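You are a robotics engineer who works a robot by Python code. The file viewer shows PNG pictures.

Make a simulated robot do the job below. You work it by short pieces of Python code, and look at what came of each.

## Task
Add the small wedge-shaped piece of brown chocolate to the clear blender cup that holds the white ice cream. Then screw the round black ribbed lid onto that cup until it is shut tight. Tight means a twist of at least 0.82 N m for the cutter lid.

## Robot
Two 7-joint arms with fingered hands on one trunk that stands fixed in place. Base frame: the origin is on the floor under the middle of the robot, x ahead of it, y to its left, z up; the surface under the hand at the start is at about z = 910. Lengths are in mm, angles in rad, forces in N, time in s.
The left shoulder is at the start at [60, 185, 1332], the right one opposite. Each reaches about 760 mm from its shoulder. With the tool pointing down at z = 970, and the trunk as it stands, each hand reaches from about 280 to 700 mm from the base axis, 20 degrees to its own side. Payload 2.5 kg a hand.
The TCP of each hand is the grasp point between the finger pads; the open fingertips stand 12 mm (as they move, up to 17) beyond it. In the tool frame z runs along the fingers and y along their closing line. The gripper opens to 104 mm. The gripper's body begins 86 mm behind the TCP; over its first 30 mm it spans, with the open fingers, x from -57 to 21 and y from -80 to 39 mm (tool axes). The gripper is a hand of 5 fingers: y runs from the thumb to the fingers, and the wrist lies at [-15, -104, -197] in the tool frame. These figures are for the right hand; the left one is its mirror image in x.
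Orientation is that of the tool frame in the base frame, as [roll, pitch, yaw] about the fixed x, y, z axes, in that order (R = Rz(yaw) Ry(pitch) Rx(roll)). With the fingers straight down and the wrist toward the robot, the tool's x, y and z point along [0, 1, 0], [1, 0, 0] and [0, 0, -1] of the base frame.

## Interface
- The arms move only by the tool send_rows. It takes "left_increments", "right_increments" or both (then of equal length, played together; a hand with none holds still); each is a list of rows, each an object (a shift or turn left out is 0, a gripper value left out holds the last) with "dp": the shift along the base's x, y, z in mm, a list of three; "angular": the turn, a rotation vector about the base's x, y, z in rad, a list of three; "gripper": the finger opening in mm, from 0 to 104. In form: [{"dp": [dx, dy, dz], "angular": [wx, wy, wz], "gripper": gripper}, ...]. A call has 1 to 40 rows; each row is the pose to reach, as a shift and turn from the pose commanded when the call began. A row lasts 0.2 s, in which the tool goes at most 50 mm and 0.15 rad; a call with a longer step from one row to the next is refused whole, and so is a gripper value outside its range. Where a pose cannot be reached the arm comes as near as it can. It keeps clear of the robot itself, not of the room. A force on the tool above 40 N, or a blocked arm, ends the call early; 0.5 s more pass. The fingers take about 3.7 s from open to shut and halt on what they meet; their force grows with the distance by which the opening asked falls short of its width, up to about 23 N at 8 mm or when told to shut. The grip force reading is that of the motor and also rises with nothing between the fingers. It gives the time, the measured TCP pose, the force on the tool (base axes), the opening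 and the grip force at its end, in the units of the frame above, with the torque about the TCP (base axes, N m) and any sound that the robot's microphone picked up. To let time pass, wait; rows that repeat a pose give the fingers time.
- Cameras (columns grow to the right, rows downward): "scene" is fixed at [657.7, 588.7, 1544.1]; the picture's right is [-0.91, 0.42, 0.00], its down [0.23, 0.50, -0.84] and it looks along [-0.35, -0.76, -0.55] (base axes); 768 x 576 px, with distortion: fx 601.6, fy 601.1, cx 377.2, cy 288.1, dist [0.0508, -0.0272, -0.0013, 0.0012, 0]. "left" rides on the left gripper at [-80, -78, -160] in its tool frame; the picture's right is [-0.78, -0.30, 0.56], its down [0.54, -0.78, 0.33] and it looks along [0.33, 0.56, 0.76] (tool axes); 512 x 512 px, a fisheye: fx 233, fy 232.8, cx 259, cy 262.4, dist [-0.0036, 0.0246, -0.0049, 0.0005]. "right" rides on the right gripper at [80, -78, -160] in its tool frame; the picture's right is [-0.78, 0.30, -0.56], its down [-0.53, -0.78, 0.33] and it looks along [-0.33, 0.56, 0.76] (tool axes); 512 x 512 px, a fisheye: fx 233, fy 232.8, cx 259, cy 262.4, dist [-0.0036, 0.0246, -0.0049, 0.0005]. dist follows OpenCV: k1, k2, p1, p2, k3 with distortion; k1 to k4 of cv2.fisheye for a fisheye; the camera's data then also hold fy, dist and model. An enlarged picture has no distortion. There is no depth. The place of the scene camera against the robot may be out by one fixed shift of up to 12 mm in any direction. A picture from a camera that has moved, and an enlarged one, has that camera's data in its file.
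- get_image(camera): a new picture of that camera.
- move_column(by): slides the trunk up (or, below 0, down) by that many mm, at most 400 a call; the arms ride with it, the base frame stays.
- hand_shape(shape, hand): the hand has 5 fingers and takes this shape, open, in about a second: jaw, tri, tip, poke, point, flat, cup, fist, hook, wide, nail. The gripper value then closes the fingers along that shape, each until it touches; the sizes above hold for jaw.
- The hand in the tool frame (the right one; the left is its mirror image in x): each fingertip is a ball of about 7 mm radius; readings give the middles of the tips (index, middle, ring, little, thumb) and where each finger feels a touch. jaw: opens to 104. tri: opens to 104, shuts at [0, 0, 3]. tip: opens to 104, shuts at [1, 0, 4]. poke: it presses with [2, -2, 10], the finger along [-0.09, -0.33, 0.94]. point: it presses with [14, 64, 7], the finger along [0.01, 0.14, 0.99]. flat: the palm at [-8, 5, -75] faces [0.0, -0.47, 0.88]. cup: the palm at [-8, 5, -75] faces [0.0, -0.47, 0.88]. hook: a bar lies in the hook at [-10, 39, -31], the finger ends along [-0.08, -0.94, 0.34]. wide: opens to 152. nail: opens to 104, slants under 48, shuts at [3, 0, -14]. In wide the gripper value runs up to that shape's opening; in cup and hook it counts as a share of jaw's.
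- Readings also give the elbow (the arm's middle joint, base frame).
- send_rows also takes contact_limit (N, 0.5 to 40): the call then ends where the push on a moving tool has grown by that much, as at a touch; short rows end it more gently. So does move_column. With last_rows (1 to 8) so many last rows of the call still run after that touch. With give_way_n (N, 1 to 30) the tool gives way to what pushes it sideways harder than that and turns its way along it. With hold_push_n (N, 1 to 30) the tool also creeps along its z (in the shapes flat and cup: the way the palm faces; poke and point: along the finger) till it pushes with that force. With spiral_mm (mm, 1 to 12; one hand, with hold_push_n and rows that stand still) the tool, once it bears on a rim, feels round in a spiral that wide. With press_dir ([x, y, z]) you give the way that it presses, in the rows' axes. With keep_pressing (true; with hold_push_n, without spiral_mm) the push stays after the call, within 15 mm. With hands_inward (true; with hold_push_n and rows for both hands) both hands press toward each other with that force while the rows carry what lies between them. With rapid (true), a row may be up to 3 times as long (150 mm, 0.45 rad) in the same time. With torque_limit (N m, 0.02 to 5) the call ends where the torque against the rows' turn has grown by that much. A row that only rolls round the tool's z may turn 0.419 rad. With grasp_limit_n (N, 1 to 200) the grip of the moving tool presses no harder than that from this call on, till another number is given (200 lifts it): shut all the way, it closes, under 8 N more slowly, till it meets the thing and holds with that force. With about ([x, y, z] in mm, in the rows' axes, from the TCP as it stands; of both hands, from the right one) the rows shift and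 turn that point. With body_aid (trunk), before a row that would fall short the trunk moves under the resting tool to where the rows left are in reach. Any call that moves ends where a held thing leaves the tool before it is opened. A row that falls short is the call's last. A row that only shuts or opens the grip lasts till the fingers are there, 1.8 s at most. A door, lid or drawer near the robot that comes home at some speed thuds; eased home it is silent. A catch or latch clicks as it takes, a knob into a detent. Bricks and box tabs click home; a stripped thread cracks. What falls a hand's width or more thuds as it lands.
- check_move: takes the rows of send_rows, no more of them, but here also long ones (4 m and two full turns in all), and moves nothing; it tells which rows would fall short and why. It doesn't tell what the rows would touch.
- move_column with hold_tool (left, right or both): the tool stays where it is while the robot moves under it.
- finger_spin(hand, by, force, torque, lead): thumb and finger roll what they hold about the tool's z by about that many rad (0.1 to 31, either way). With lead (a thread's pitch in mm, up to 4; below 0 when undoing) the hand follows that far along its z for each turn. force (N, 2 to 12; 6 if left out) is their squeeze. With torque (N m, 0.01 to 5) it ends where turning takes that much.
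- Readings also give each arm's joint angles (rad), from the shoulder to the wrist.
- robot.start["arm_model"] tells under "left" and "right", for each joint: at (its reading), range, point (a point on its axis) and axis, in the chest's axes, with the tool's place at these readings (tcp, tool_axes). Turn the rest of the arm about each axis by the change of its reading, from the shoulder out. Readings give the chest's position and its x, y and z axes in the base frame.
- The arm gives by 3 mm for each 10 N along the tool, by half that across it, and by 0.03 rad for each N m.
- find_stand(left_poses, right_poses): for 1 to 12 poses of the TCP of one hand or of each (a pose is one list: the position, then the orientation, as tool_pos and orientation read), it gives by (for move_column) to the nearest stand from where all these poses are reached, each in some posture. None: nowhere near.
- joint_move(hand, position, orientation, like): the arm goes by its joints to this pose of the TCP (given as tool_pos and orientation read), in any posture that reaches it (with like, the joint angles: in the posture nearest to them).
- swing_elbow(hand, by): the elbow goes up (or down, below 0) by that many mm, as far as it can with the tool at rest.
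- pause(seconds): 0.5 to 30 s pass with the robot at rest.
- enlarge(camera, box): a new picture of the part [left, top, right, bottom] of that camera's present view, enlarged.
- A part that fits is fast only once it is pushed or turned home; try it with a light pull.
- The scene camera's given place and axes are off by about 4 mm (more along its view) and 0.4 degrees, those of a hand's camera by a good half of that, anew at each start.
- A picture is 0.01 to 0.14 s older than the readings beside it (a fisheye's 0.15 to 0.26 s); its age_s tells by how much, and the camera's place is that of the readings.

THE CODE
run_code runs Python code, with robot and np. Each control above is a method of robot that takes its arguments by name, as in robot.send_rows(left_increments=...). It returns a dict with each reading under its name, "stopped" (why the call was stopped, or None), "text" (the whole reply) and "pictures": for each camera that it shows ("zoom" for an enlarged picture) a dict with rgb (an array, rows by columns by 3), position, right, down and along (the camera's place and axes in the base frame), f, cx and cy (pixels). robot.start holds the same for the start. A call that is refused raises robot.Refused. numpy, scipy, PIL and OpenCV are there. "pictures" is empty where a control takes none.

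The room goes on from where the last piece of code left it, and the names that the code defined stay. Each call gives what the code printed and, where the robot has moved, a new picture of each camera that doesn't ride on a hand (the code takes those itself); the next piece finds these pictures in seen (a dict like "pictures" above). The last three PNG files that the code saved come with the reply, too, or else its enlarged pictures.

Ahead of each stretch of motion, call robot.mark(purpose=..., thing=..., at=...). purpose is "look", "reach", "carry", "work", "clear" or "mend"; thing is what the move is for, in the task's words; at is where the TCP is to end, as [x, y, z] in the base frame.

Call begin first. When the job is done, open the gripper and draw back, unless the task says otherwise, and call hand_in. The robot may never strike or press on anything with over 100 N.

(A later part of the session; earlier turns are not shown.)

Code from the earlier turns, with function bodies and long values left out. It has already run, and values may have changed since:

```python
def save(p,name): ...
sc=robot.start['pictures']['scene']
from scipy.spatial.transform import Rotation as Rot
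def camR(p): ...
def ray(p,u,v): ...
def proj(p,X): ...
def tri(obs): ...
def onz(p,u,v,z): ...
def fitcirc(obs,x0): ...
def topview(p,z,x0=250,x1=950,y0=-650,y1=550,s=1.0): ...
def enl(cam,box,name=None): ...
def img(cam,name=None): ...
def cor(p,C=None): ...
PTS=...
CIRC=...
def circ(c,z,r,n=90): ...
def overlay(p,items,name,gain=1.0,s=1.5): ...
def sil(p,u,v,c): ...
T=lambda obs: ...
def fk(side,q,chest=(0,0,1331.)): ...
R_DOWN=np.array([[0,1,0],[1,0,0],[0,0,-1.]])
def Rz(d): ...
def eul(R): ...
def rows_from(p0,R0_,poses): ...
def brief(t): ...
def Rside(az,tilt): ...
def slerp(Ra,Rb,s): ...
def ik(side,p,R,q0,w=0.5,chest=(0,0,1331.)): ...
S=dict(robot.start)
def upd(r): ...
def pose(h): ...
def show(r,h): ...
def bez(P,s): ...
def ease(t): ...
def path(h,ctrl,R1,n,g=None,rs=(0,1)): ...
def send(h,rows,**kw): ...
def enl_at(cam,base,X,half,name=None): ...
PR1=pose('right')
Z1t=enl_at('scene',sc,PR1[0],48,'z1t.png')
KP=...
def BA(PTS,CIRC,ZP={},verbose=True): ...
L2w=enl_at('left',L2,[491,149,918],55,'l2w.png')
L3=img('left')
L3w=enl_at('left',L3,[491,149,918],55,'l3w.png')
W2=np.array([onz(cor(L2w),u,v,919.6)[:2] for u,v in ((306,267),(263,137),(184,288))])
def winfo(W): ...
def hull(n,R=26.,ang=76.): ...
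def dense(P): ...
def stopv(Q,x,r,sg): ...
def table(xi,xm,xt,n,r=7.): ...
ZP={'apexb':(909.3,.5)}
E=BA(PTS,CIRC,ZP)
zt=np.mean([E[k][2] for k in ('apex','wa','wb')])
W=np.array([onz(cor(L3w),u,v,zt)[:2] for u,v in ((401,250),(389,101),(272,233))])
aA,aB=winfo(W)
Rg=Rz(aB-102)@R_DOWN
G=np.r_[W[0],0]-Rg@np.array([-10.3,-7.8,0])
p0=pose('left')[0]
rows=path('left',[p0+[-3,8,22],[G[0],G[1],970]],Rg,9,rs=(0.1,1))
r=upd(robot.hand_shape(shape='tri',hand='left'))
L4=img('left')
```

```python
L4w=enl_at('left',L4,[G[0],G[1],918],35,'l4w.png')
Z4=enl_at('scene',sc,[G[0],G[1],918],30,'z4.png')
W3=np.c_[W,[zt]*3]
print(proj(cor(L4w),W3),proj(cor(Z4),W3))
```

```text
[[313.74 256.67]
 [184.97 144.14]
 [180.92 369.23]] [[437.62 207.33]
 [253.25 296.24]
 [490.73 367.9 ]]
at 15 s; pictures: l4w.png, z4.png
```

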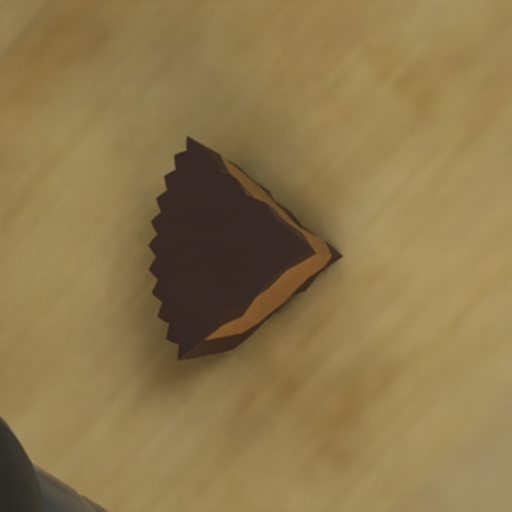

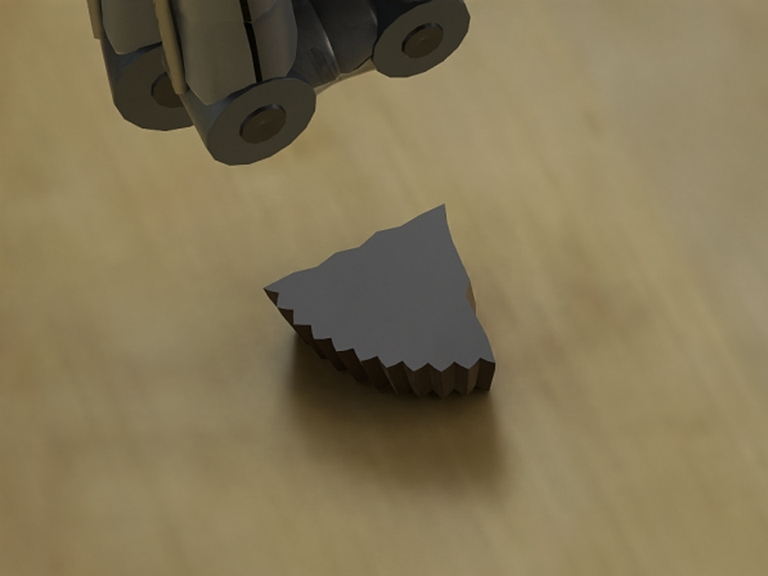

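```python
PTS['apex2']=[(L4w,316,253),(Z4,445,204),(L3w,401,250)]; PTS['wa2']=[(L4w,188,136),(Z4,264,289),(L3w,389,101)]; PTS['wb2']=[(L4w,178,360),(Z4,495,363)]
PTS['apexb2']=[(L4w,343,256),(L3w,425,257)]; ZP['apexb2']=(909.3,.5)
E=BA(PTS,CIRC,ZP)
W=np.array([E[k][:2] for k in ('apex2','wa2','wb2')]); aA,aB=winfo(W)
table(-7.7,9.4,0.3,12)
p0,Rg=pose('left'); G=np.r_[W[0],0]-Rg@np.array([-12.2,-8.0,0]); G[2]=922.8; print(G)
robot.mark(purpose='mend',thing='wedge-shaped piece of brown chocolate',at=[float(v) for v in G])
zs=[969,967,964,960,955,950,944,938,932,928,925,923.5,922.8]
rows=[dict(dp=[float((G[0]-p0[0])*min(1,(i+1)/5)),float((G[1]-p0[1])*min(1,(i+1)/5)),float(z-p0[2])],gripper=38.) for i,z in enumerate(zs)]
r=send('left',rows,contact_limit=3)
L5=img('left'); L5w=enl_at('left',L5,[G[0],G[1],918],55,'l5w.png')
Z5=enl_at('scene',sc,[G[0],G[1],922],32,'z5.png')
```

```text
scene [-4.72 -2.07 -3.92] [-0.28  0.2   0.19]
left [-2.47  0.3   3.29] [-0.03  0.28  0.08]
right [ 1.41 -1.99  1.43] [-0.25  0.12  0.02]
apex [484.04 133.19 921.02] [0.72 0.81 1.6 ]
wa [508.39 144.03 921.49] [0.77 0.81 1.55]
wb [479.61 159.   921.74] [0.75 0.85 1.58]
apexb [485.11 133.72 909.33] [0.78 0.99 0.5 ]
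apex2 [487.14 115.28 921.72] [0.71 0.7  1.59]
wa2 [514.01 117.94 922.39] [0.81 0.75 1.57]
wb2 [490.93 141.17 922.46] [0.91 0.84 1.71]
apexb2 [488.45 115.58 909.37] [0.72 0.84 0.5 ]
rim [ 535.11  -51.48 1074.47   48.41] [0.58 0.6  0.93 0.23]
lid [ 529.03 -249.99  962.86   48.07] [1.02 0.94 1.6  0.29]
bowl1 [584.83  54.56 948.43  44.35] [0.72 0.63 1.21 0.25]
rms 0.5748141460445934 max 1.9858272959728467 kp [-0.47  0.48 -1.92 -1.87  0.49 -1.01 -1.26 -0.06 -0.04  0.76  0.2   0.05
  0.51 -0.99 -0.21 -0.24 -0.25  0.45]
[[487.14 115.28]
 [514.01 117.94]
 [490.93 141.17]] [np.float64(5.6426925102593835), np.float64(81.66944960025855)] [np.float64(27.002417179792328), np.float64(26.160869574278664)]
-40 [ 41.25 -19.    16.86  16.75 -24.39   0.11]
-35 [ 40.4  -18.    18.23  18.39 -22.01   0.16]
-30 [ 38.61 -17.    19.71  19.73 -18.88   0.03]
-25 [ 37.27 -15.75  21.06  21.29 -15.98   0.23]
-20 [ 36.3  -14.5   22.6   22.72 -13.58   0.12]
-15 [ 35.77 -13.    24.    24.23 -11.53   0.23]
-10 [ 35.64 -11.5   25.74  25.5   -9.9    0.24]
-5 [35.59 -9.5  26.73 27.   -8.59  0.28]
0 [36.1  -7.75 28.4  28.14 -7.7   0.26]
5 [36.47 -5.75 29.26 29.27 -7.2   0.01]
10 [37.31 -4.   30.25 30.15 -7.06  0.1 ]
15 [38.19 -2.25 30.9  30.86 -7.29  0.04]
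[498.66 124.23 922.8 ]
stopped: None
clock: 19.5
left_tool_pos: [499.2, 124.3, 921.5]
left_orientation: [-3.139, -0.002, 1.234]
left_contact_force: [-0.3, -1.1, 0.1]
left_ft_torque: [0.01, -0.01, 0.04]
left_finger_gap: 37.2
left_grasp_force: 0.2
left_shape: tri
left_fingertips: [[-8.9, 26.6, 3.1], [9.0, 26.7, 3.7], [25.0, -6.2, -54.9], [37.6, -8.3, -62.0], [0.5, -25.6, 2.4]]
left_joint angles: [0.932, 0.726, -1.44, 1.557, 0.627, -0.754, 0.789]
left_elbow: [236.0, 349.7, 1206.4]
left joints allow a turn about the tool's z of: [0.349, -2.094]
trunk travel left (down, up): [-727.0, 213.0]
chest position: [0.5, -0.2, 1331.6]
at 19 s; pictures: scene, l5w.png, z5.png
```

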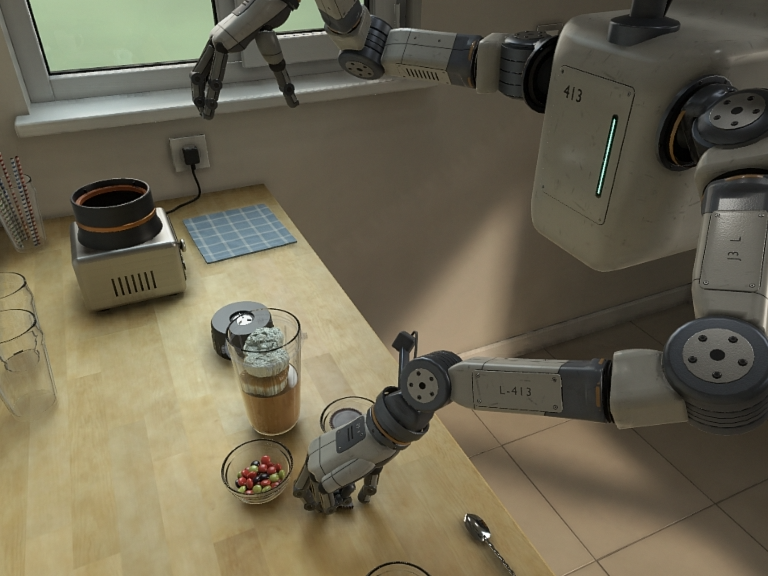

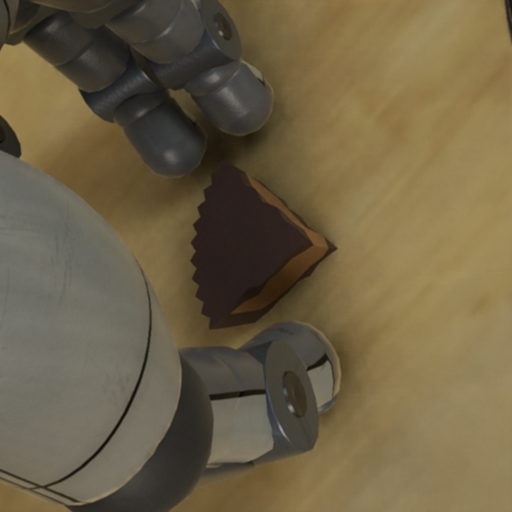

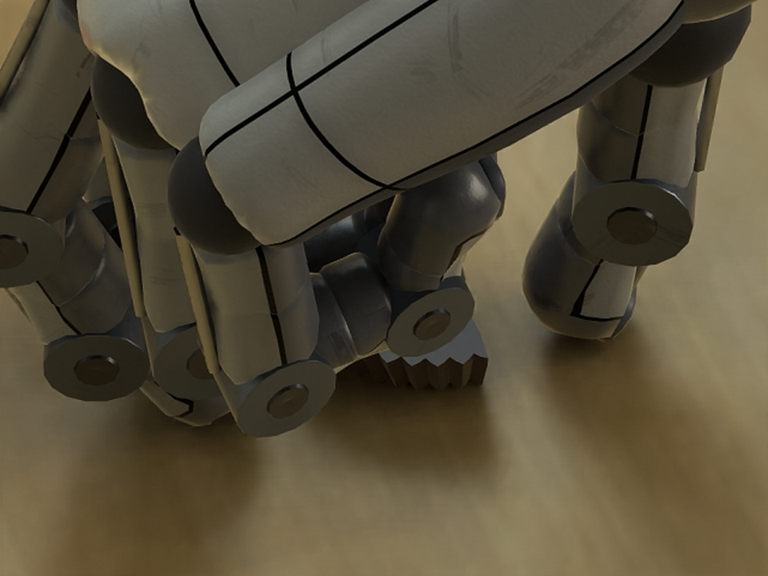

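```python
r=send('left',[dict(dp=[0,0,0.5],gripper=17.)]+[dict(dp=[0,0,0.5])]*4,grasp_limit_n=3.5)
L6=img('left'); L6w=enl_at('left',L6,[G[0],G[1],918],55,'l6w.png')
```

```text
stopped: None
clock: 21.6
left_tool_pos: [498.7, 124.8, 924.6]
left_orientation: [-3.139, -0.002, 1.234]
left_contact_force: [0.4, 0.0, 0.2]
left_mean force: [0.44, -0.18, 0.1]
left_ft_torque: [0.02, -0.01, 0.0]
left_finger_gap: 16.7
left_grasp_force: 1.4
left_shape: tri
left_fingertips: [[-9.2, 14.7, 4.5], [9.4, 14.6, 3.7], [25.3, -6.0, -59.9], [35.7, -6.9, -65.8], [-0.1, -18.4, 2.9]]
left_touch: [[-3.1, 11.9, 4.7], [5.4, 10.4, 1.4], -, -, [1.0, -11.8, 2.4]]
left_joint angles: [0.932, 0.728, -1.44, 1.56, 0.628, -0.756, 0.789]
left_elbow: [234.5, 349.5, 1206.6]
left joints allow a turn about the tool's z of: [0.349, -2.094]
trunk travel left (down, up): [-727.0, 213.0]
chest position: [0.5, -0.2, 1331.7]
at 22 s; pictures: scene, l6w.png
```

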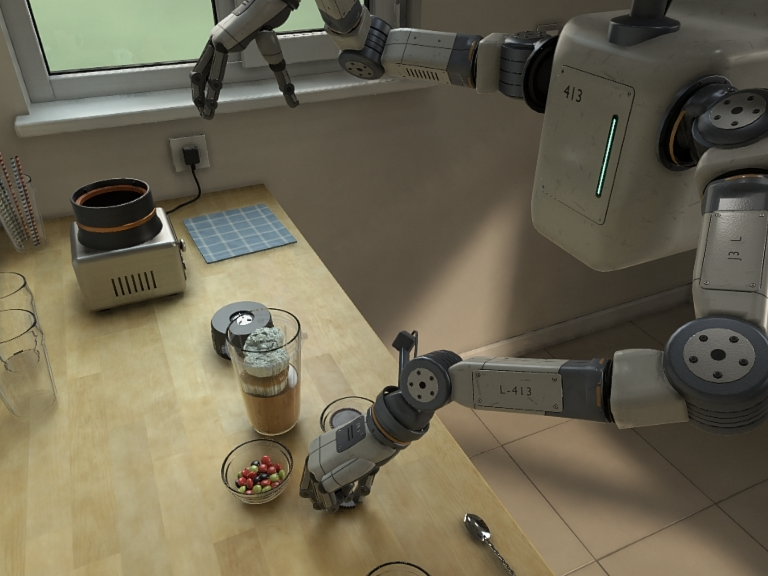

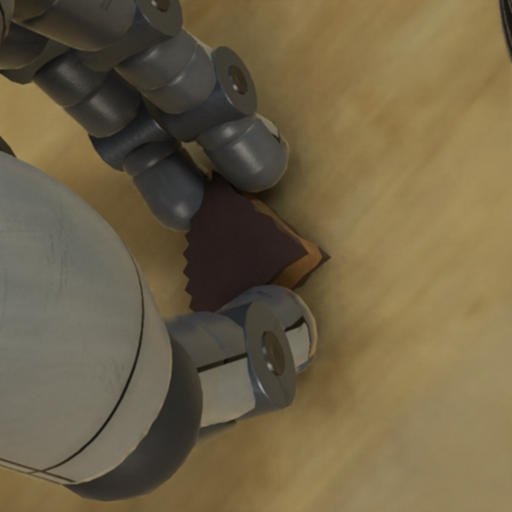

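```python
C=E['rim'][:2].copy()
robot.mark(purpose='carry',thing='wedge-shaped piece of brown chocolate',at=[float(C[0]),float(C[1]),1066])
r=send('left',[dict(dp=[0,0,z]) for z in (3,9,17,25,33)])
if r['stopped'] is None and S['left_grasp_force']>0.7 and 'left_touch' in r:
    p0,Rg=pose('left')
    r=send('left',path('left',[[p0[0],p0[1],1120],[C[0]-10,C[1]+60,1135],[C[0],C[1],1105]],None,14))
L7=img('left','l7.png'); L7w=enl_at('left',L7,pose('left')[0]+[0,0,-20],85,'l7w.png')
```

```text
stopped: None
clock: 23.1
left_tool_pos: [499.5, 126.0, 956.0]
left_orientation: [-3.139, -0.002, 1.234]
left_contact_force: [-0.3, 1.3, -0.1]
left_ft_torque: [-0.04, -0.01, -0.01]
left_finger_gap: 17.7
left_grasp_force: 1.6
left_shape: tri
left_fingertips: [[-9.2, 14.7, 4.5], [9.4, 14.6, 3.7], [25.9, -7.5, -58.3], [35.3, -8.1, -63.9], [-0.1, -18.4, 2.9]]
left_touch: [[-4.0, 11.7, 3.1], [4.8, 10.0, 3.2], -, -, [1.0, -10.9, 1.9]]
left_joint angles: [0.983, 0.771, -1.415, 1.649, 0.682, -0.833, 0.773]
left_elbow: [234.6, 356.5, 1220.9]
left joints allow a turn about the tool's z of: [0.349, -2.269]
trunk travel left (down, up): [-727.0, 213.0]
chest position: [0.5, -0.2, 1331.6]
stopped: None
clock: 26.4
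left_tool_pos: [534.2, -52.5, 1106.1]
left_orientation: [-3.139, -0.002, 1.234]
left_contact_force: [-0.3, 0.5, 0.3]
left_ft_torque: [0.02, 0.02, 0.0]
left_finger_gap: 17.7
left_grasp_force: 2.8
left_shape: tri
left_fingertips: [[-9.2, 14.7, 4.5], [8.9, 13.8, 4.0], [25.0, -6.7, -58.5], [36.3, -8.0, -64.4], [-0.1, -18.4, 2.9]]
left_touch: [[-2.7, 11.9, 3.8], [5.5, 10.3, 3.3], -, -, [1.0, -11.9, 2.1]]
left_joint angles: [1.347, 0.225, -1.361, 1.433, 0.846, -1.265, 0.878]
left_elbow: [320.5, 223.6, 1275.3]
left joints allow a turn about the tool's z of: [1.396, -1.396]
trunk travel left (down, up): [-727.0, 213.0]
chest position: [0.5, -0.2, 1331.3]
at 26 s; pictures: scene, l7.png, l7w.png
```

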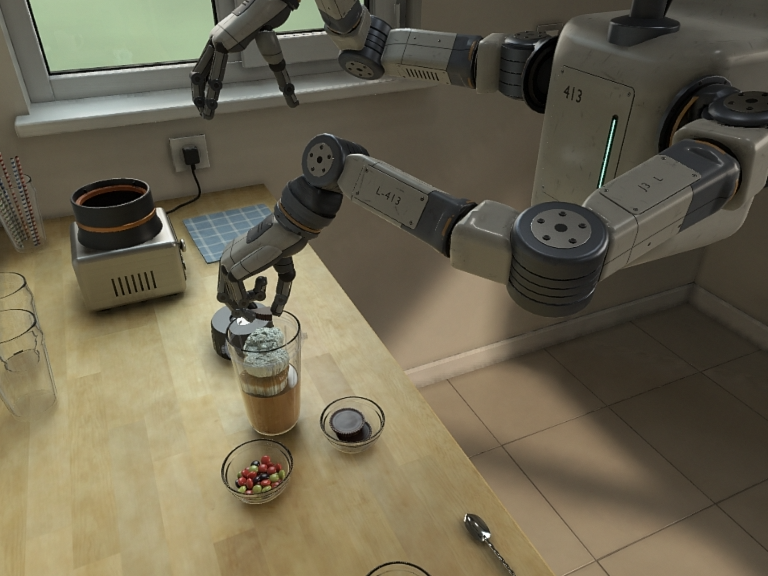

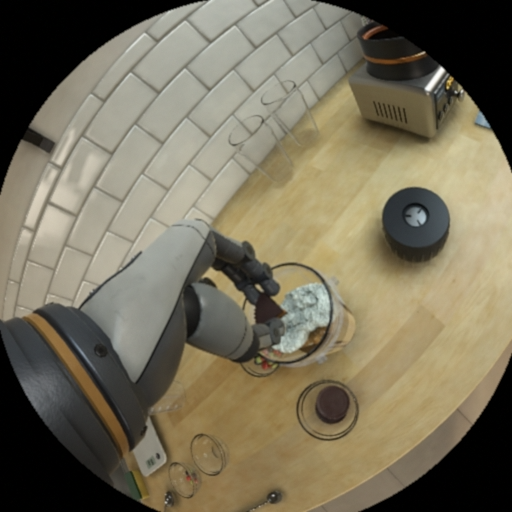

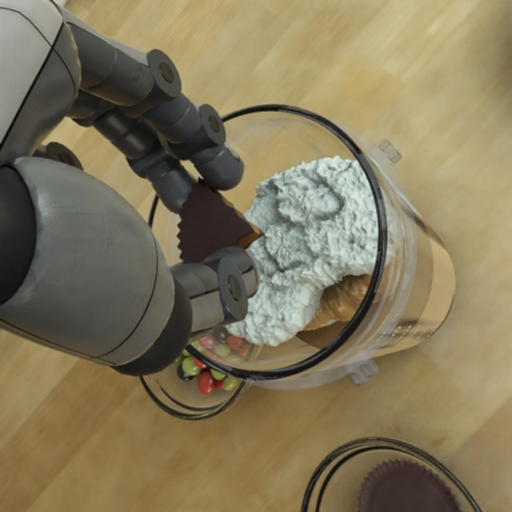

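```python
Z7=enl_at('scene',sc,[C[0],C[1],1100],60,'z7.png')
L7l=enl_at('left',L7,[529,-250,945],48,'l7l.png')
R7=img('right'); R7c=enl_at('right',R7,[C[0],C[1],1090],55,'r7c.png')
```

```text
at 26 s; pictures: z7.png, l7l.png, r7c.png
```

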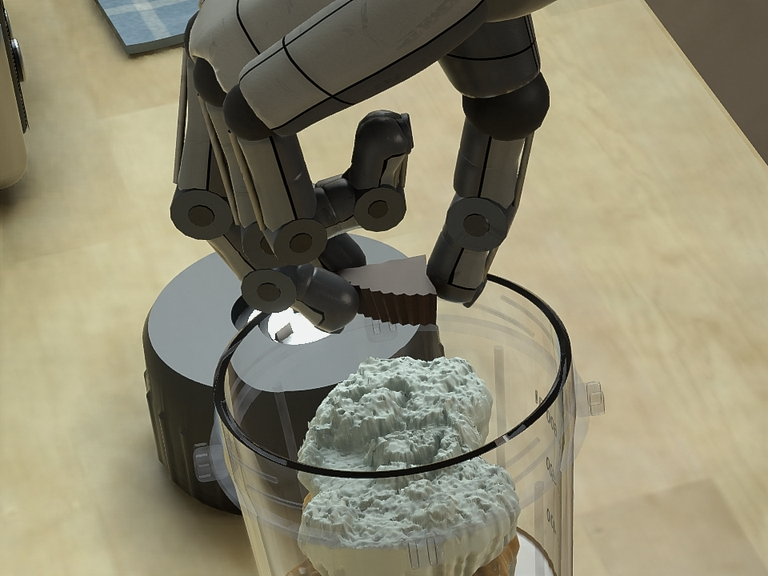

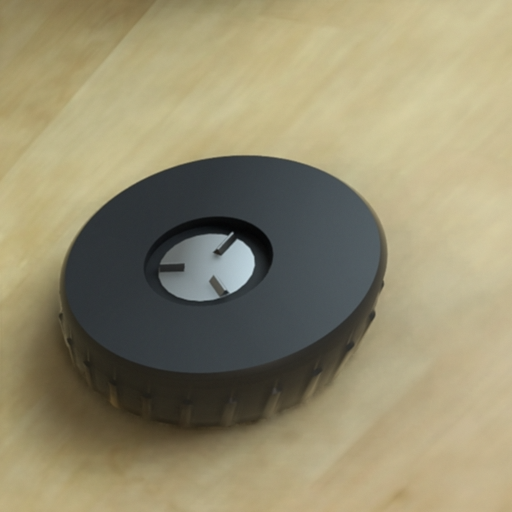

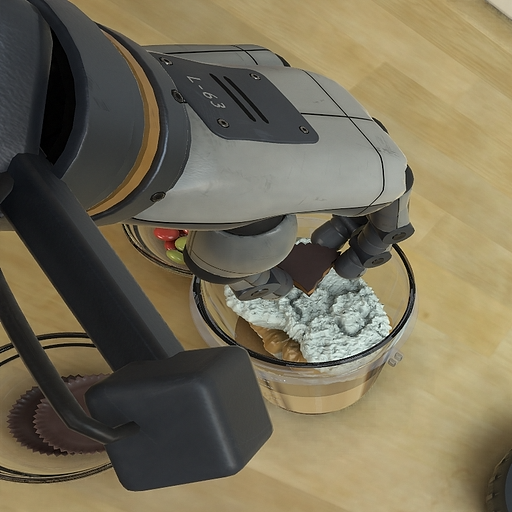

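```python
p0,Rg=pose('left'); tg=np.r_[C,1063]-6*Rg[:,1]
robot.mark(purpose='carry',thing='wedge-shaped piece of brown chocolate',at=[float(v) for v in tg])
rows=[dict(dp=[float((tg[0]-p0[0])*min(1,(i+1)/3)),float((tg[1]-p0[1])*min(1,(i+1)/3)),float(z-p0[2])]) for i,z in enumerate([1098,1089,1080,1071,1066,1063])]
r=send('left',rows,contact_limit=2)
L8=img('left'); L8w=enl_at('left',L8,pose('left')[0],85,'l8w.png'); Z8=enl_at('scene',sc,[C[0],C[1],1075],50,'z8.png')
```

```text
stopped: stopped in row 6 (left hand): the force on the tool changed by as much as was asked; the commanded pose now lies on the row's line, as far along as the tool got
clock: 29.0
left_tool_pos: [529.0, -51.1, 1064.3]
left_orientation: [-3.139, -0.002, 1.234]
left_contact_force: [0.1, 0.6, 0.4]
left_ft_torque: [-0.02, -0.01, 0.0]
left_finger_gap: 16.2
left_grasp_force: 0.9
left_shape: tri
left_fingertips: [[-9.0, 13.1, 3.9], [8.9, 13.8, 4.0], [24.6, -7.7, -56.6], [36.7, -8.4, -63.3], [-0.6, -18.9, 2.8]]
left_touch: [[-7.9, 11.7, 7.2], [4.6, 9.7, 2.7], -, -, [1.4, -12.3, 3.0]]
left_joint angles: [1.283, 0.241, -1.422, 1.438, 0.784, -1.189, 0.922]
left_elbow: [317.6, 232.1, 1260.1]
left joints allow a turn about the tool's z of: [1.396, -1.396]
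trunk travel left (down, up): [-726.0, 214.0]
chest position: [-0.0, 0.4, 1331.0]
stopped in row 6 (left hand): the force on the tool changed by as much as was asked; the commanded pose now lies on the row's line, as far along as the tool got
at 29 s; pictures: scene, l8w.png, z8.png
```

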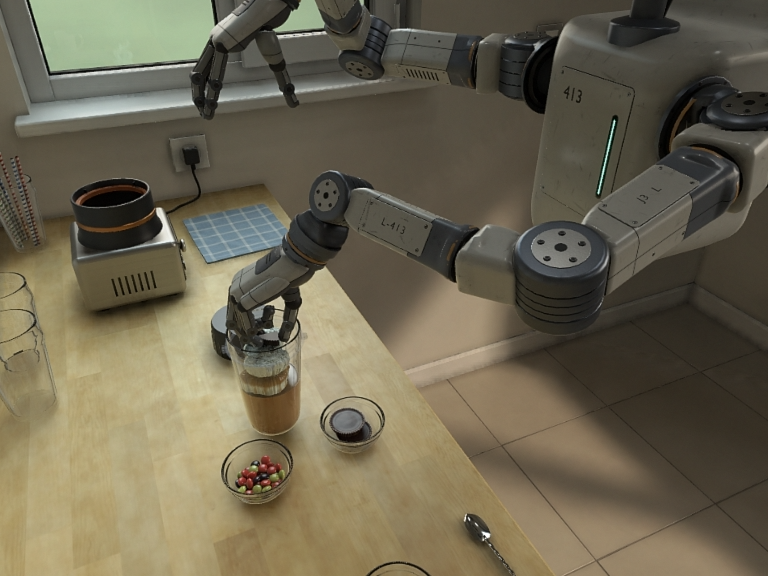

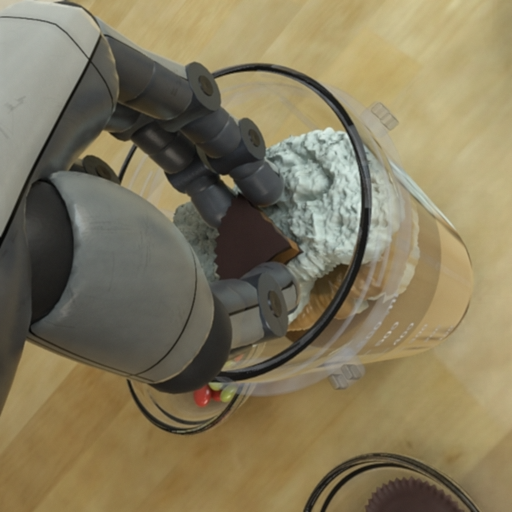

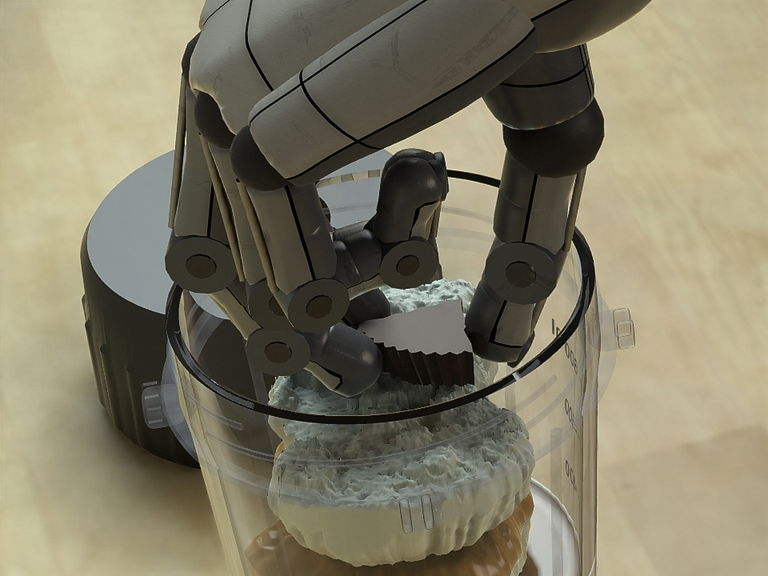

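```python
p0,Rg=pose('left')
robot.mark(purpose='clear',thing='wedge-shaped piece of brown chocolate',at=[float(p0[0]),float(p0[1]+10),1125])
rows=[dict(dp=[0,0,0],gripper=29.),dict(dp=[0,0,1])]+[dict(dp=[0,y,z]) for y,z in ((0,6),(0,18),(1,34),(5,50),(10,60))]
r=send('left',rows)
L9=img('left'); L9w=enl_at('left',L9,[C[0],C[1],1060],65,'l9w.png'); Z9=enl_at('scene',sc,[C[0],C[1],1065],50,'z9.png')
```

```text
stopped: None
clock: 31.5
left_tool_pos: [529.8, -39.5, 1124.0]
left_orientation: [-3.139, -0.002, 1.234]
left_contact_force: [-0.6, 0.5, 0.0]
left_ft_torque: [0.04, -0.01, -0.01]
left_finger_gap: 27.1
left_grasp_force: 0.0
left_shape: tri
left_fingertips: [[-9.0, 21.4, 4.2], [8.8, 21.4, 3.5], [24.9, -7.8, -54.4], [36.0, -7.8, -61.4], [-0.5, -22.8, 2.4]]
left_joint angles: [1.379, 0.278, -1.34, 1.499, 0.885, -1.304, 0.873]
left_elbow: [319.3, 240.1, 1285.7]
left joints allow a turn about the tool's z of: [1.396, -1.396]
trunk travel left (down, up): [-726.0, 214.0]
chest position: [0.1, 0.4, 1331.0]
at 31 s; pictures: scene, l9w.png, z9.png
```

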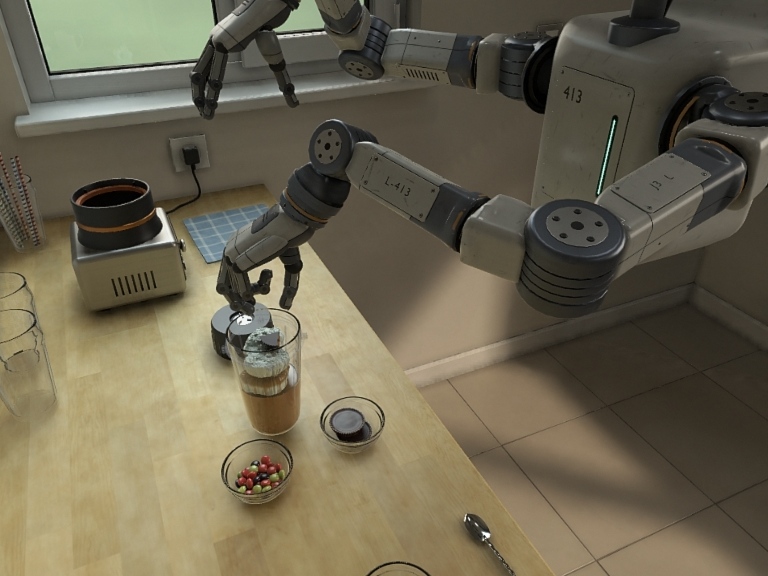

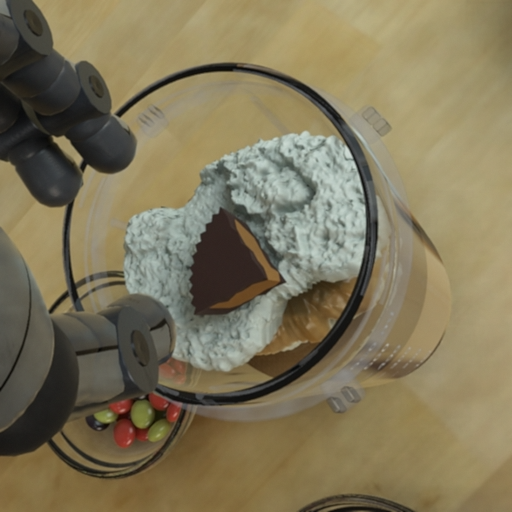

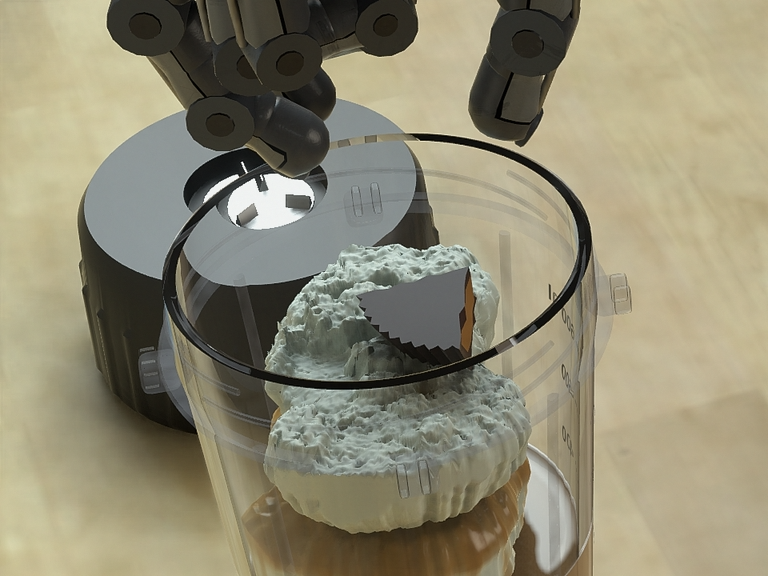

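```python
CIRC['rim'][0].append((L9w,[(62,245),(150,87),(232,62),(320,95),(378,230),(350,330),(290,385),(210,406)]))
CIRC['rim'][0].append((L7w,[(270,103),(340,127),(388,230),(365,315),(310,368),(255,381)]))
CIRC['lid'][0].append((L7l,[(64,280),(100,212),(245,156),(340,182),(381,248),(340,325),(200,373),(100,345)]))
E=BA(PTS,CIRC,ZP,verbose=False)
C=E['rim'][:2].copy(); LD=E['lid'][:2].copy()
print('wedge in cup',T([(Z9,468,268),(L9w,270,278)]),T([(Z9,357,294),(L9w,221,208)]))
RsL=Rside(-65,10); GL=np.r_[C,1013]+6*RsL[:,2]; preL=GL-85*RsL[:,2]
p0,_=pose('left')
rowsL=path('left',[p0+[-40,110,20],preL+[-20,45,50],preL],RsL,18,rs=(0.05,0.9))
RgR=Rz(20)@R_DOWN; GR=np.r_[LD,940]+6*RgR[:,0]
rowsR=path('right',[[GR[0],GR[1],1120],[GR[0],GR[1],1000]],RgR,18)
print(GL,preL,GR)
print(robot.check_move(left_increments=rowsL,right_increments=rowsR)['text'])
pL,RL=pose('left')
for k in rowsL:
    R_=Rot.from_rotvec(k['angular']).as_matrix()@RL; P=pL+k['dp']
    pts=P+np.array([[-6,80,-8],[11,80,-8],[28,80,-10],[43,75,-25],[0,-82,-10],[58,40,-80],[-80,-78,-160]])@R_.T
    print(P.round(),np.hypot(*(pts[:,:2]-C).T).round(),pts[:,2].round())
print(np.linalg.norm(np.diff([k['angular'] for k in rowsL],axis=0),axis=1).max())
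```

```text
scene [-5.74 -2.61 -4.7 ] [-0.25  0.12  0.22]
left [-2.13  0.55  3.83] [-0.02  0.26  0.1 ]
right [ 1.2  -2.52  0.85] [-0.14  0.06  0.02]
rim [ 535.15  -51.32 1074.67   48.51] [0.51 0.53 0.94 0.21]
lid [ 528.55 -250.6   962.15   48.16] [0.78 0.83 1.57 0.24]
bowl1 [584.71  54.44 948.    44.34] [0.67 0.63 1.24 0.25]
rms 0.6215032808714839 max 2.4483018146278814 kp [-1.07  0.16 -2.45 -1.97  0.44 -1.12 -1.29  0.11 -0.13  0.87  0.05  0.13
  0.74 -1.24 -0.15 -0.15 -0.25  0.61]
wedge in cup (array([ 514.89,  -51.37, 1064.57]), [0.1, 0.1]) (array([ 540.71,  -55.07, 1062.69]), [0.4, 0.4])
[ 537.65  -56.68 1011.96] [ 502.27   19.19 1026.72] [ 526.5  -244.96  940.  ]
every row is in reach
left fingertips at the last pose, as now bent (base frame): [[523.0, 23.0, 1035.0], [523.0, 26.0, 1018.0], [471.0, 69.0, 1012.0], [466.0, 77.0, 1002.0], [482.0, 7.0, 1027.0]]
right fingertips at the last pose, as now bent (base frame): [[579.0, -219.0, 998.0], [585.0, -234.0, 997.0], [591.0, -250.0, 1001.0], [595.0, -265.0, 1020.0], [471.0, -264.0, 999.0]]
[ 529.  -37. 1124.] [ 70.  73.  80.  84.  93.  76. 112.] [1132. 1132. 1134. 1149. 1135. 1204. 1285.]
[ 526.  -30. 1126.] [ 66.  71.  80.  86.  99.  83. 110.] [1135. 1135. 1136. 1150. 1134. 1203. 1288.]
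[ 522.  -19. 1127.] [ 63.  70.  81.  90. 108.  96. 111.] [1139. 1137. 1137. 1150. 1133. 1201. 1292.]
[ 517.   -6. 1128.] [ 63.  74.  87.  99. 118. 113. 118.] [1142. 1139. 1137. 1149. 1132. 1197. 1295.]
[ 511.    9. 1127.] [ 68.  81.  96. 110. 130. 133. 131.] [1144. 1139. 1136. 1145. 1129. 1190. 1295.]
[ 506.   22. 1124.] [ 78.  92. 108. 124. 141. 154. 148.] [1143. 1137. 1132. 1139. 1124. 1180. 1293.]
[ 501.   34. 1119.] [ 91. 105. 120. 137. 150. 173. 167.] [1139. 1131. 1125. 1130. 1117. 1165. 1286.]
[ 496.   43. 1111.] [103. 116. 130. 149. 156. 188. 187.] [1133. 1123. 1114. 1117. 1108. 1147. 1275.]
[ 494.   48. 1102.] [113. 125. 138. 157. 159. 199. 204.] [1123. 1111. 1101. 1101. 1097. 1126. 1261.]
[ 492.   50. 1090.] [120. 130. 143. 161. 158. 205. 218.] [1110. 1098. 1086. 1083. 1086. 1103. 1243.]
[ 492.   48. 1078.] [124. 133. 144. 161. 154. 206. 228.] [1097. 1083. 1070. 1065. 1074. 1079. 1223.]
[ 493.   44. 1066.] [126. 133. 142. 159. 149. 203. 234.] [1083. 1068. 1053. 1047. 1062. 1055. 1203.]
[ 494.   39. 1055.] [125. 131. 139. 154. 142. 197. 238.] [1069. 1053. 1038. 1030. 1052. 1034. 1183.]
[ 496.   33. 1045.] [123. 128. 134. 148. 135. 190. 239.] [1057. 1041. 1025. 1015. 1044. 1015. 1165.]
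[ 499.   28. 1037.] [121. 125. 130. 142. 128. 182. 239.] [1047. 1030. 1014. 1003. 1037. 1000. 1150.]
[ 501.   23. 1031.] [119. 122. 126. 137. 123. 176. 238.] [1039. 1022. 1006.  994. 1033.  989. 1139.]
[ 502.   20. 1028.] [117. 119. 123. 134. 121. 172. 236.] [1035. 1018. 1002.  990. 1030.  985. 1134.]
[ 502.   19. 1027.] [116. 119. 122. 133. 120. 171. 235.] [1034. 1017. 1001.  989. 1028.  983. 1133.]
0.1314647536131341
at 31 s; pictures: scene
```

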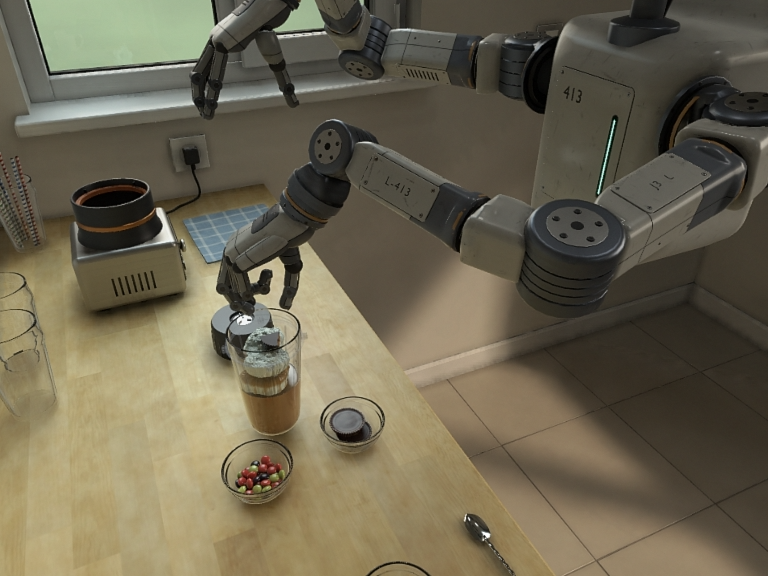

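```python
robot.mark(purpose='reach',thing='clear blender cup (left hand) and round black ribbed lid (right hand)',at=[float(v) for v in GL])
r=upd(robot.hand_shape(shape='wide',hand='left'))
r=upd(robot.hand_shape(shape='wide',hand='right'))
for k in rowsL: k['gripper']=120.
for k in rowsR: k['gripper']=126.
r=upd(robot.send_rows(left_increments=rowsL,right_increments=rowsR)); show(r,'both')
L10=img('left','l10.png'); R10=img('right','r10.png'); R10l=enl_at('right',R10,[LD[0],LD[1],975],90,'r10l.png')
P10=pose('right'); F10=np.array(S['right_fingertips'])
```

```text
stopped: None
clock: 37.4
left_tool_pos: [502.3, 19.5, 1027.4]
left_orientation: [3.128, 1.399, 1.993]
left_contact_force: [-0.1, 0.6, -0.4]
left_ft_torque: [-0.01, -0.03, 0.05]
left_finger_gap: 120.3
left_grasp_force: 0.1
left_shape: wide
left_fingertips: [[-5.8, 66.9, -1.2], [11.0, 67.0, 0.0], [27.7, 69.0, -4.4], [43.4, 63.8, -25.3], [0.5, -66.7, -2.5]]
left_joint angles: [0.072, 0.379, -0.525, 1.649, -0.016, -0.093, 1.848]
left_elbow: [96.6, 272.8, 1078.1]
right_tool_pos: [526.1, -244.5, 1000.1]
right_orientation: [-3.141, -0.003, 1.919]
right_contact_force: [-0.1, 0.0, -0.4]
right_ft_torque: [0.0, 0.02, 0.02]
right_finger_gap: 126.7
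right_grasp_force: 0.0
right_shape: wide
right_fingertips: [[5.3, 68.3, -3.8], [-11.6, 69.9, -2.4], [-28.2, 71.2, -7.1], [-43.3, 65.1, -24.6], [0.5, -69.8, -4.7]]
right_joint angles: [0.899, 0.97, -1.091, 1.525, -2.039, 0.824, -2.953]
right_elbow: [196.8, -399.1, 1233.8]
left joints allow a turn about the tool's z of: [1.745, -3.142]
right joints allow a turn about the tool's z of: [2.443, 0.0]
trunk travel left (down, up): [-726.0, 214.0]
chest position: [0.1, 0.4, 1330.9]
at 37 s; pictures: scene, l10.png, r10.png, r10l.png
```

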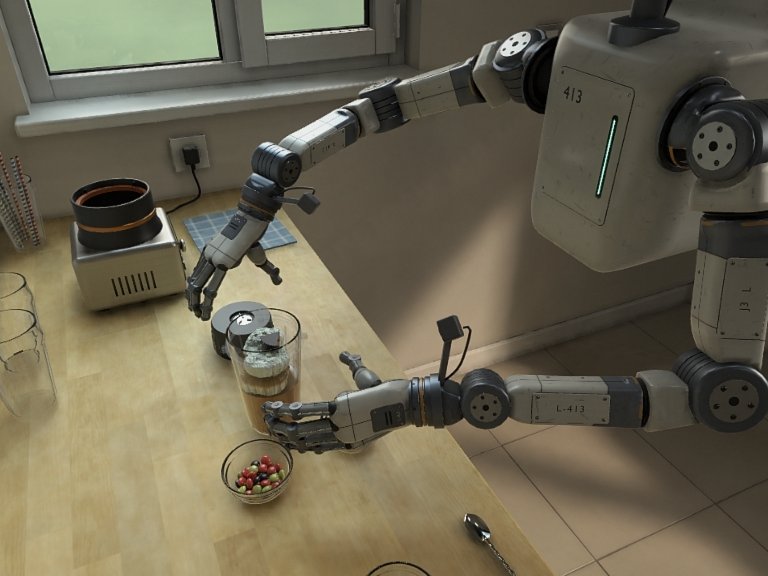

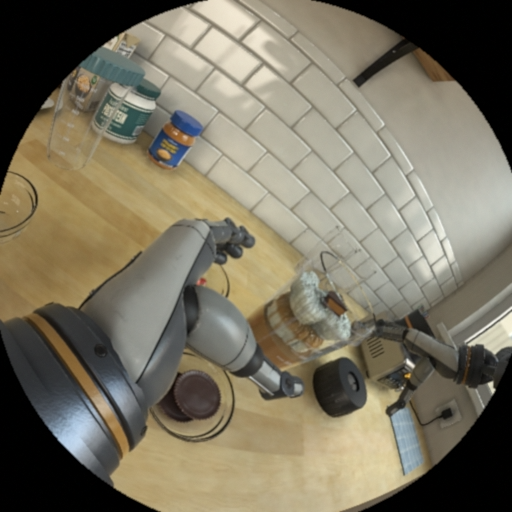

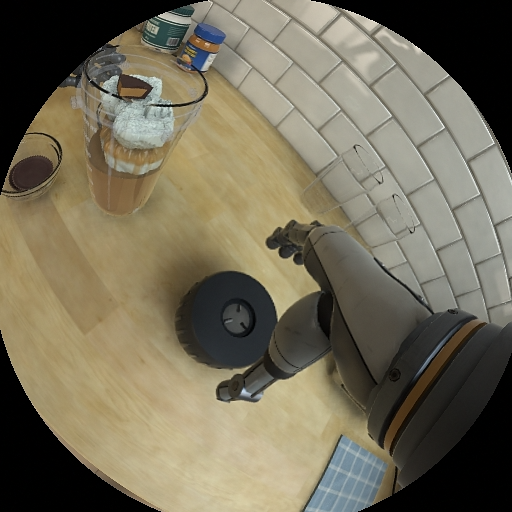

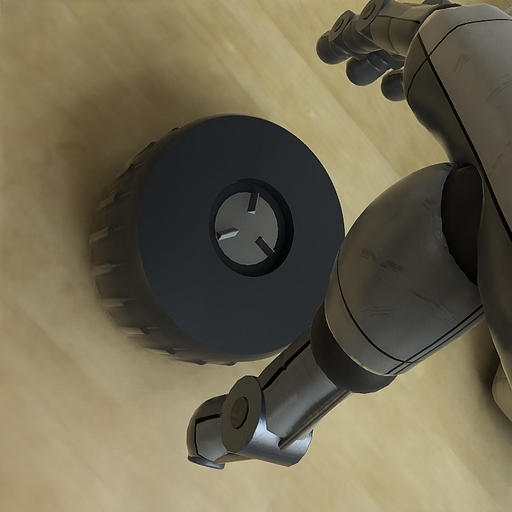

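```python
t10=P10[0]+F10@P10[1].T
R10c=enl_at('right',R10,[C[0],C[1],1060],72)
L10c=enl_at('left',L10,[C[0],C[1],1050],72)
overlay(R10l,[circ(LD,E['lid'][2],48.1),circ(LD,909.5,52),t10],'a.png',2.0,2)
overlay(R10c,[circ(C,E['rim'][2],48.5)],'b.png',1.2,2)
overlay(L10c,[circ(C,E['rim'][2],48.5)],'c.png',1.2,2)
```

```text
at 37 s; pictures: a.png, b.png, c.png
```

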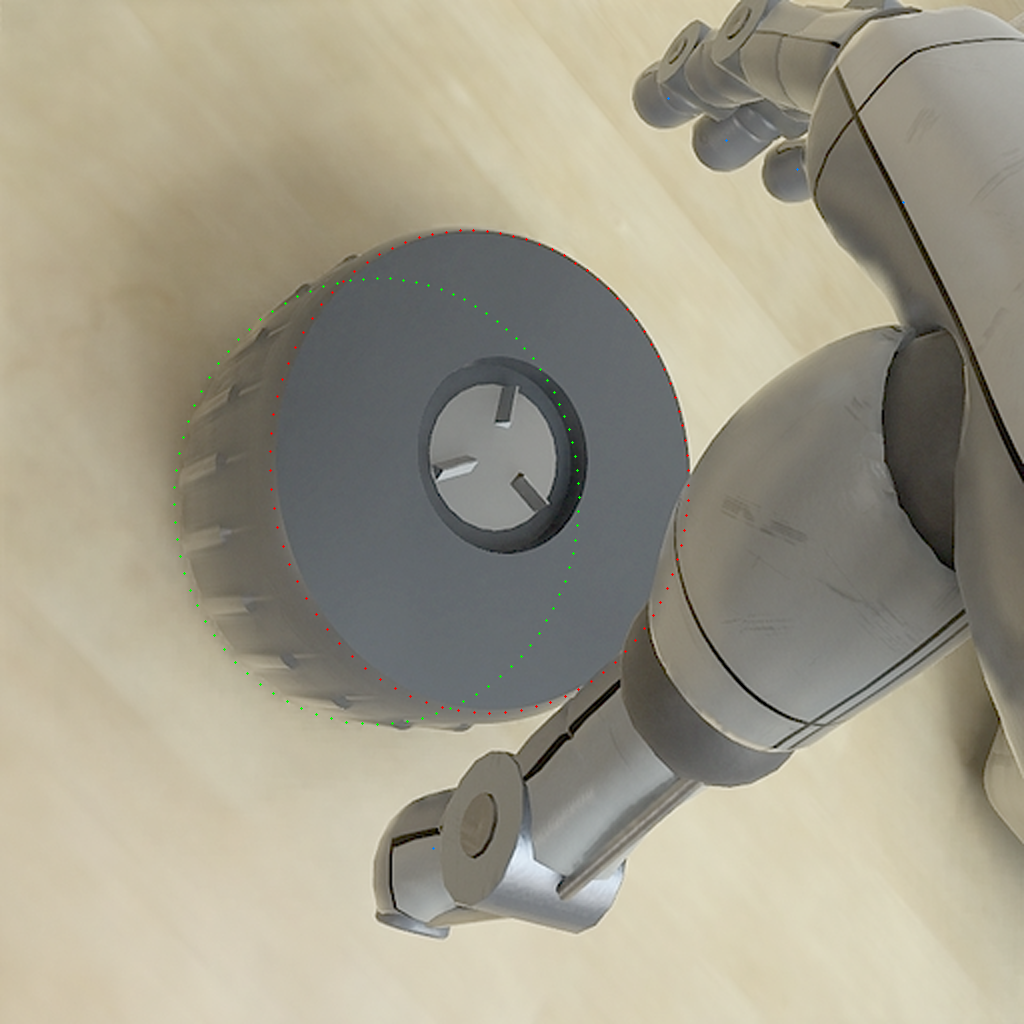

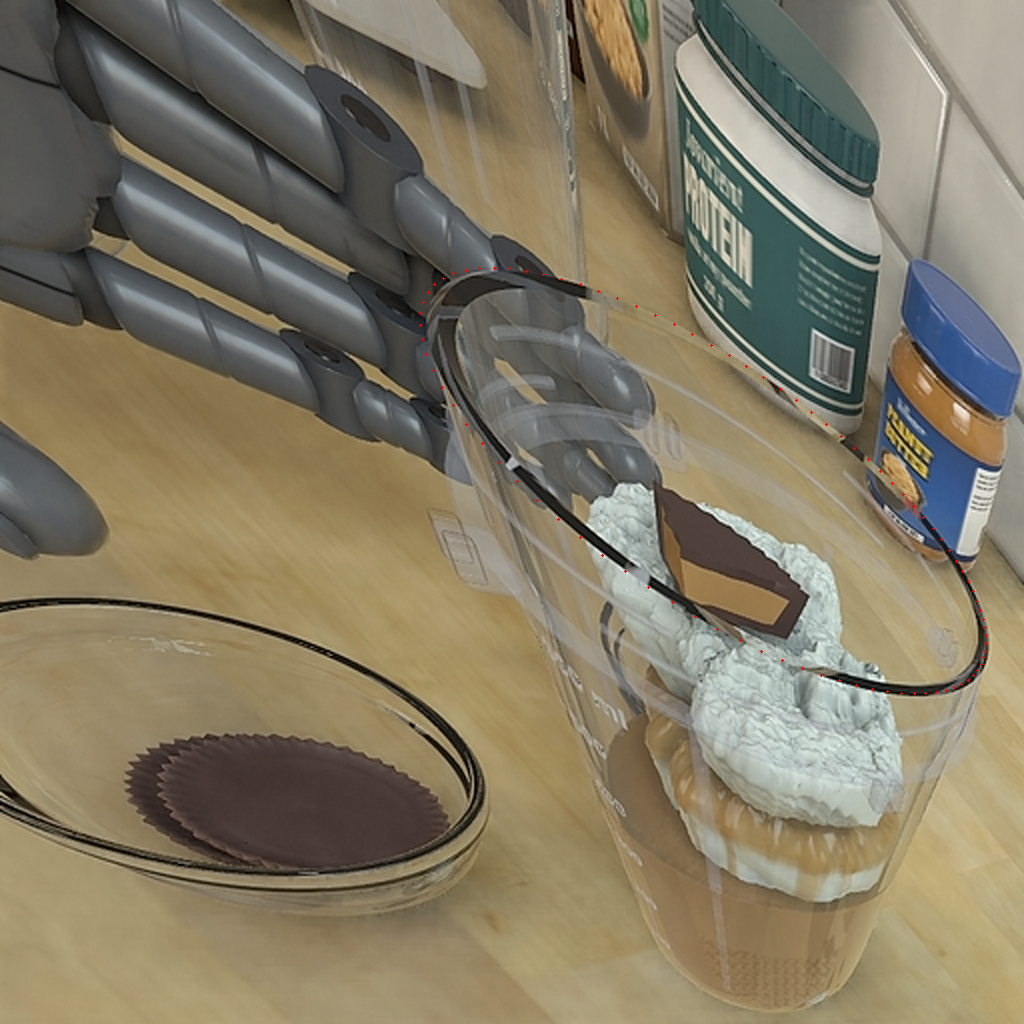

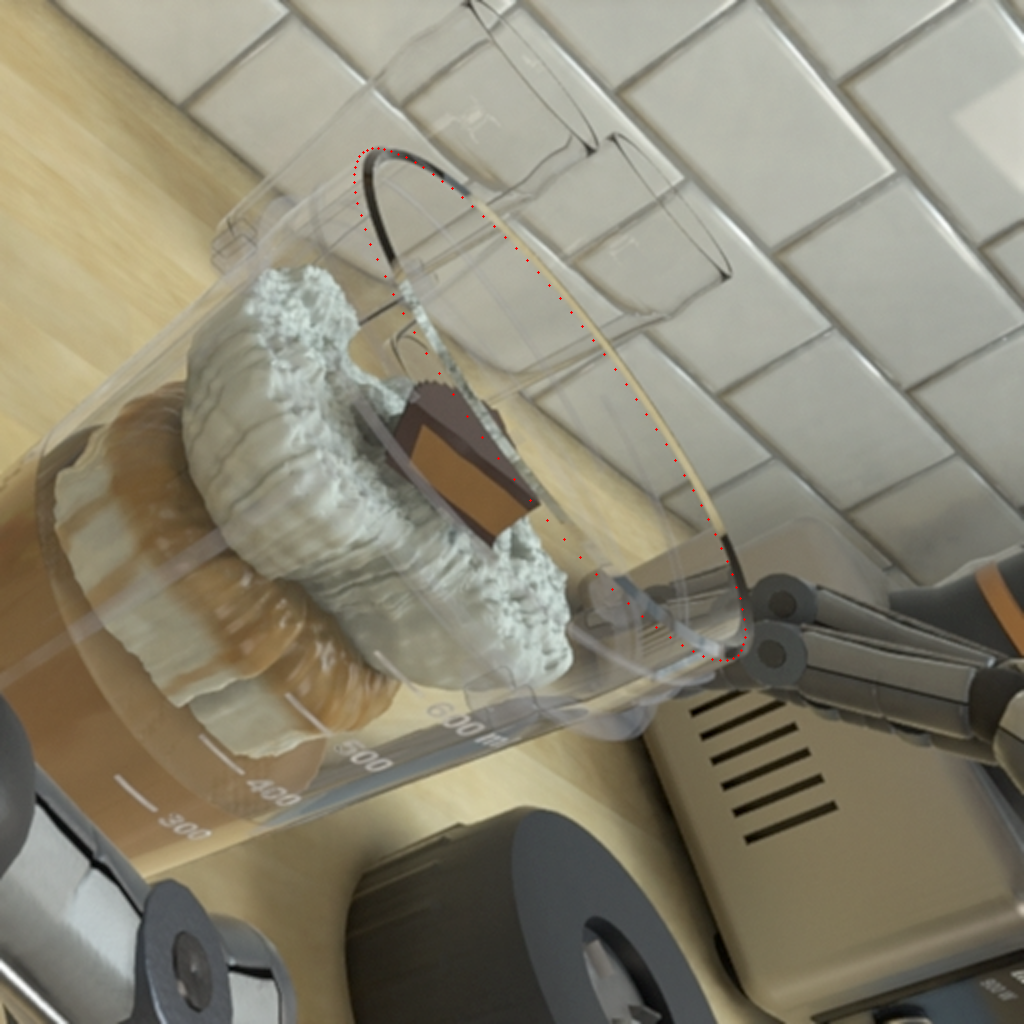

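```python
def on_plane(p,u,v,P0,n):
    o,d=ray(cor(p),u,v); return o+d*((P0-o)@n)/(d@n)
for nm,x,pts in (('thumb',0,[(650,258),(617,275),(605,245),(593,205),(570,185),(553,125),(535,78)]),('index',6,[(149,338),(179,345),(185,310),(202,272),(208,235),(232,160)])):
    print(nm,[((on_plane(Z1t,u,v,PR1[0]+x*PR1[1][:,0],PR1[1][:,0])-PR1[0])@PR1[1]).round(1)[1:].tolist() for u,v in pts])
CIRC['lid'][0].append((R10l,[(138.5,225),(160,158),(235,116),(305,148),(344,225),(290,342),(245,355),(175,328)]))
CIRC['rim'][0].append((R10c,[(213,162),(245,135),(290,142),(475,275),(493,320),(460,347),(420,340),(300,275),(240,215)]))
CIRC['rim'][0].append((L10c,[(180.5,85),(192,74),(232,93),(193,128),(366,270),(373,310),(363,329)]))
KP+=[(R10l,332,49,t10[0]),(R10l,361,71,t10[1]),(R10l,395,87,t10[2])]
E=BA(PTS,CIRC,ZP,verbose=False)
C=E['rim'][:2].copy(); LD=E['lid'][:2].copy()
```

```text
thumb [[-59.5, 1.0], [-51.3, 4.0], [-49.0, -3.2], [-46.9, -12.5], [-41.9, -17.6], [-39.1, -31.2], [-35.9, -41.8]]
index [[58.0, 3.4], [51.7, 5.8], [49.3, -1.7], [44.5, -9.5], [42.1, -17.3], [34.7, -32.6]]
scene [-5.1  -5.3  -4.88] [-0.12  0.16  0.25]
left [-2.81  0.36  3.15] [-0.    0.25  0.12]
right [ 1.07 -2.86 -1.  ] [-0.15 -0.04  0.04]
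rim [ 535.    -50.97 1076.13   48.5 ] [0.45 0.38 0.37 0.18]
lid [ 528.65 -250.95  962.37   48.15] [0.67 0.59 1.12 0.22]
bowl1 [584.53  54.59 949.1   44.33] [0.57 0.5  0.8  0.25]
rms 0.6557760039335885 max 2.29759253310457 kp [-0.13  0.27 -1.62 -2.12  0.26 -0.4  -1.76  0.78 -0.76  1.45 -0.78  0.63
  0.84 -2.09 -0.17  0.51 -0.24  1.18  0.45  0.74  0.22 -0.13  1.25 -0.93]
at 37 s; pictures: none, as the robot has not moved
```

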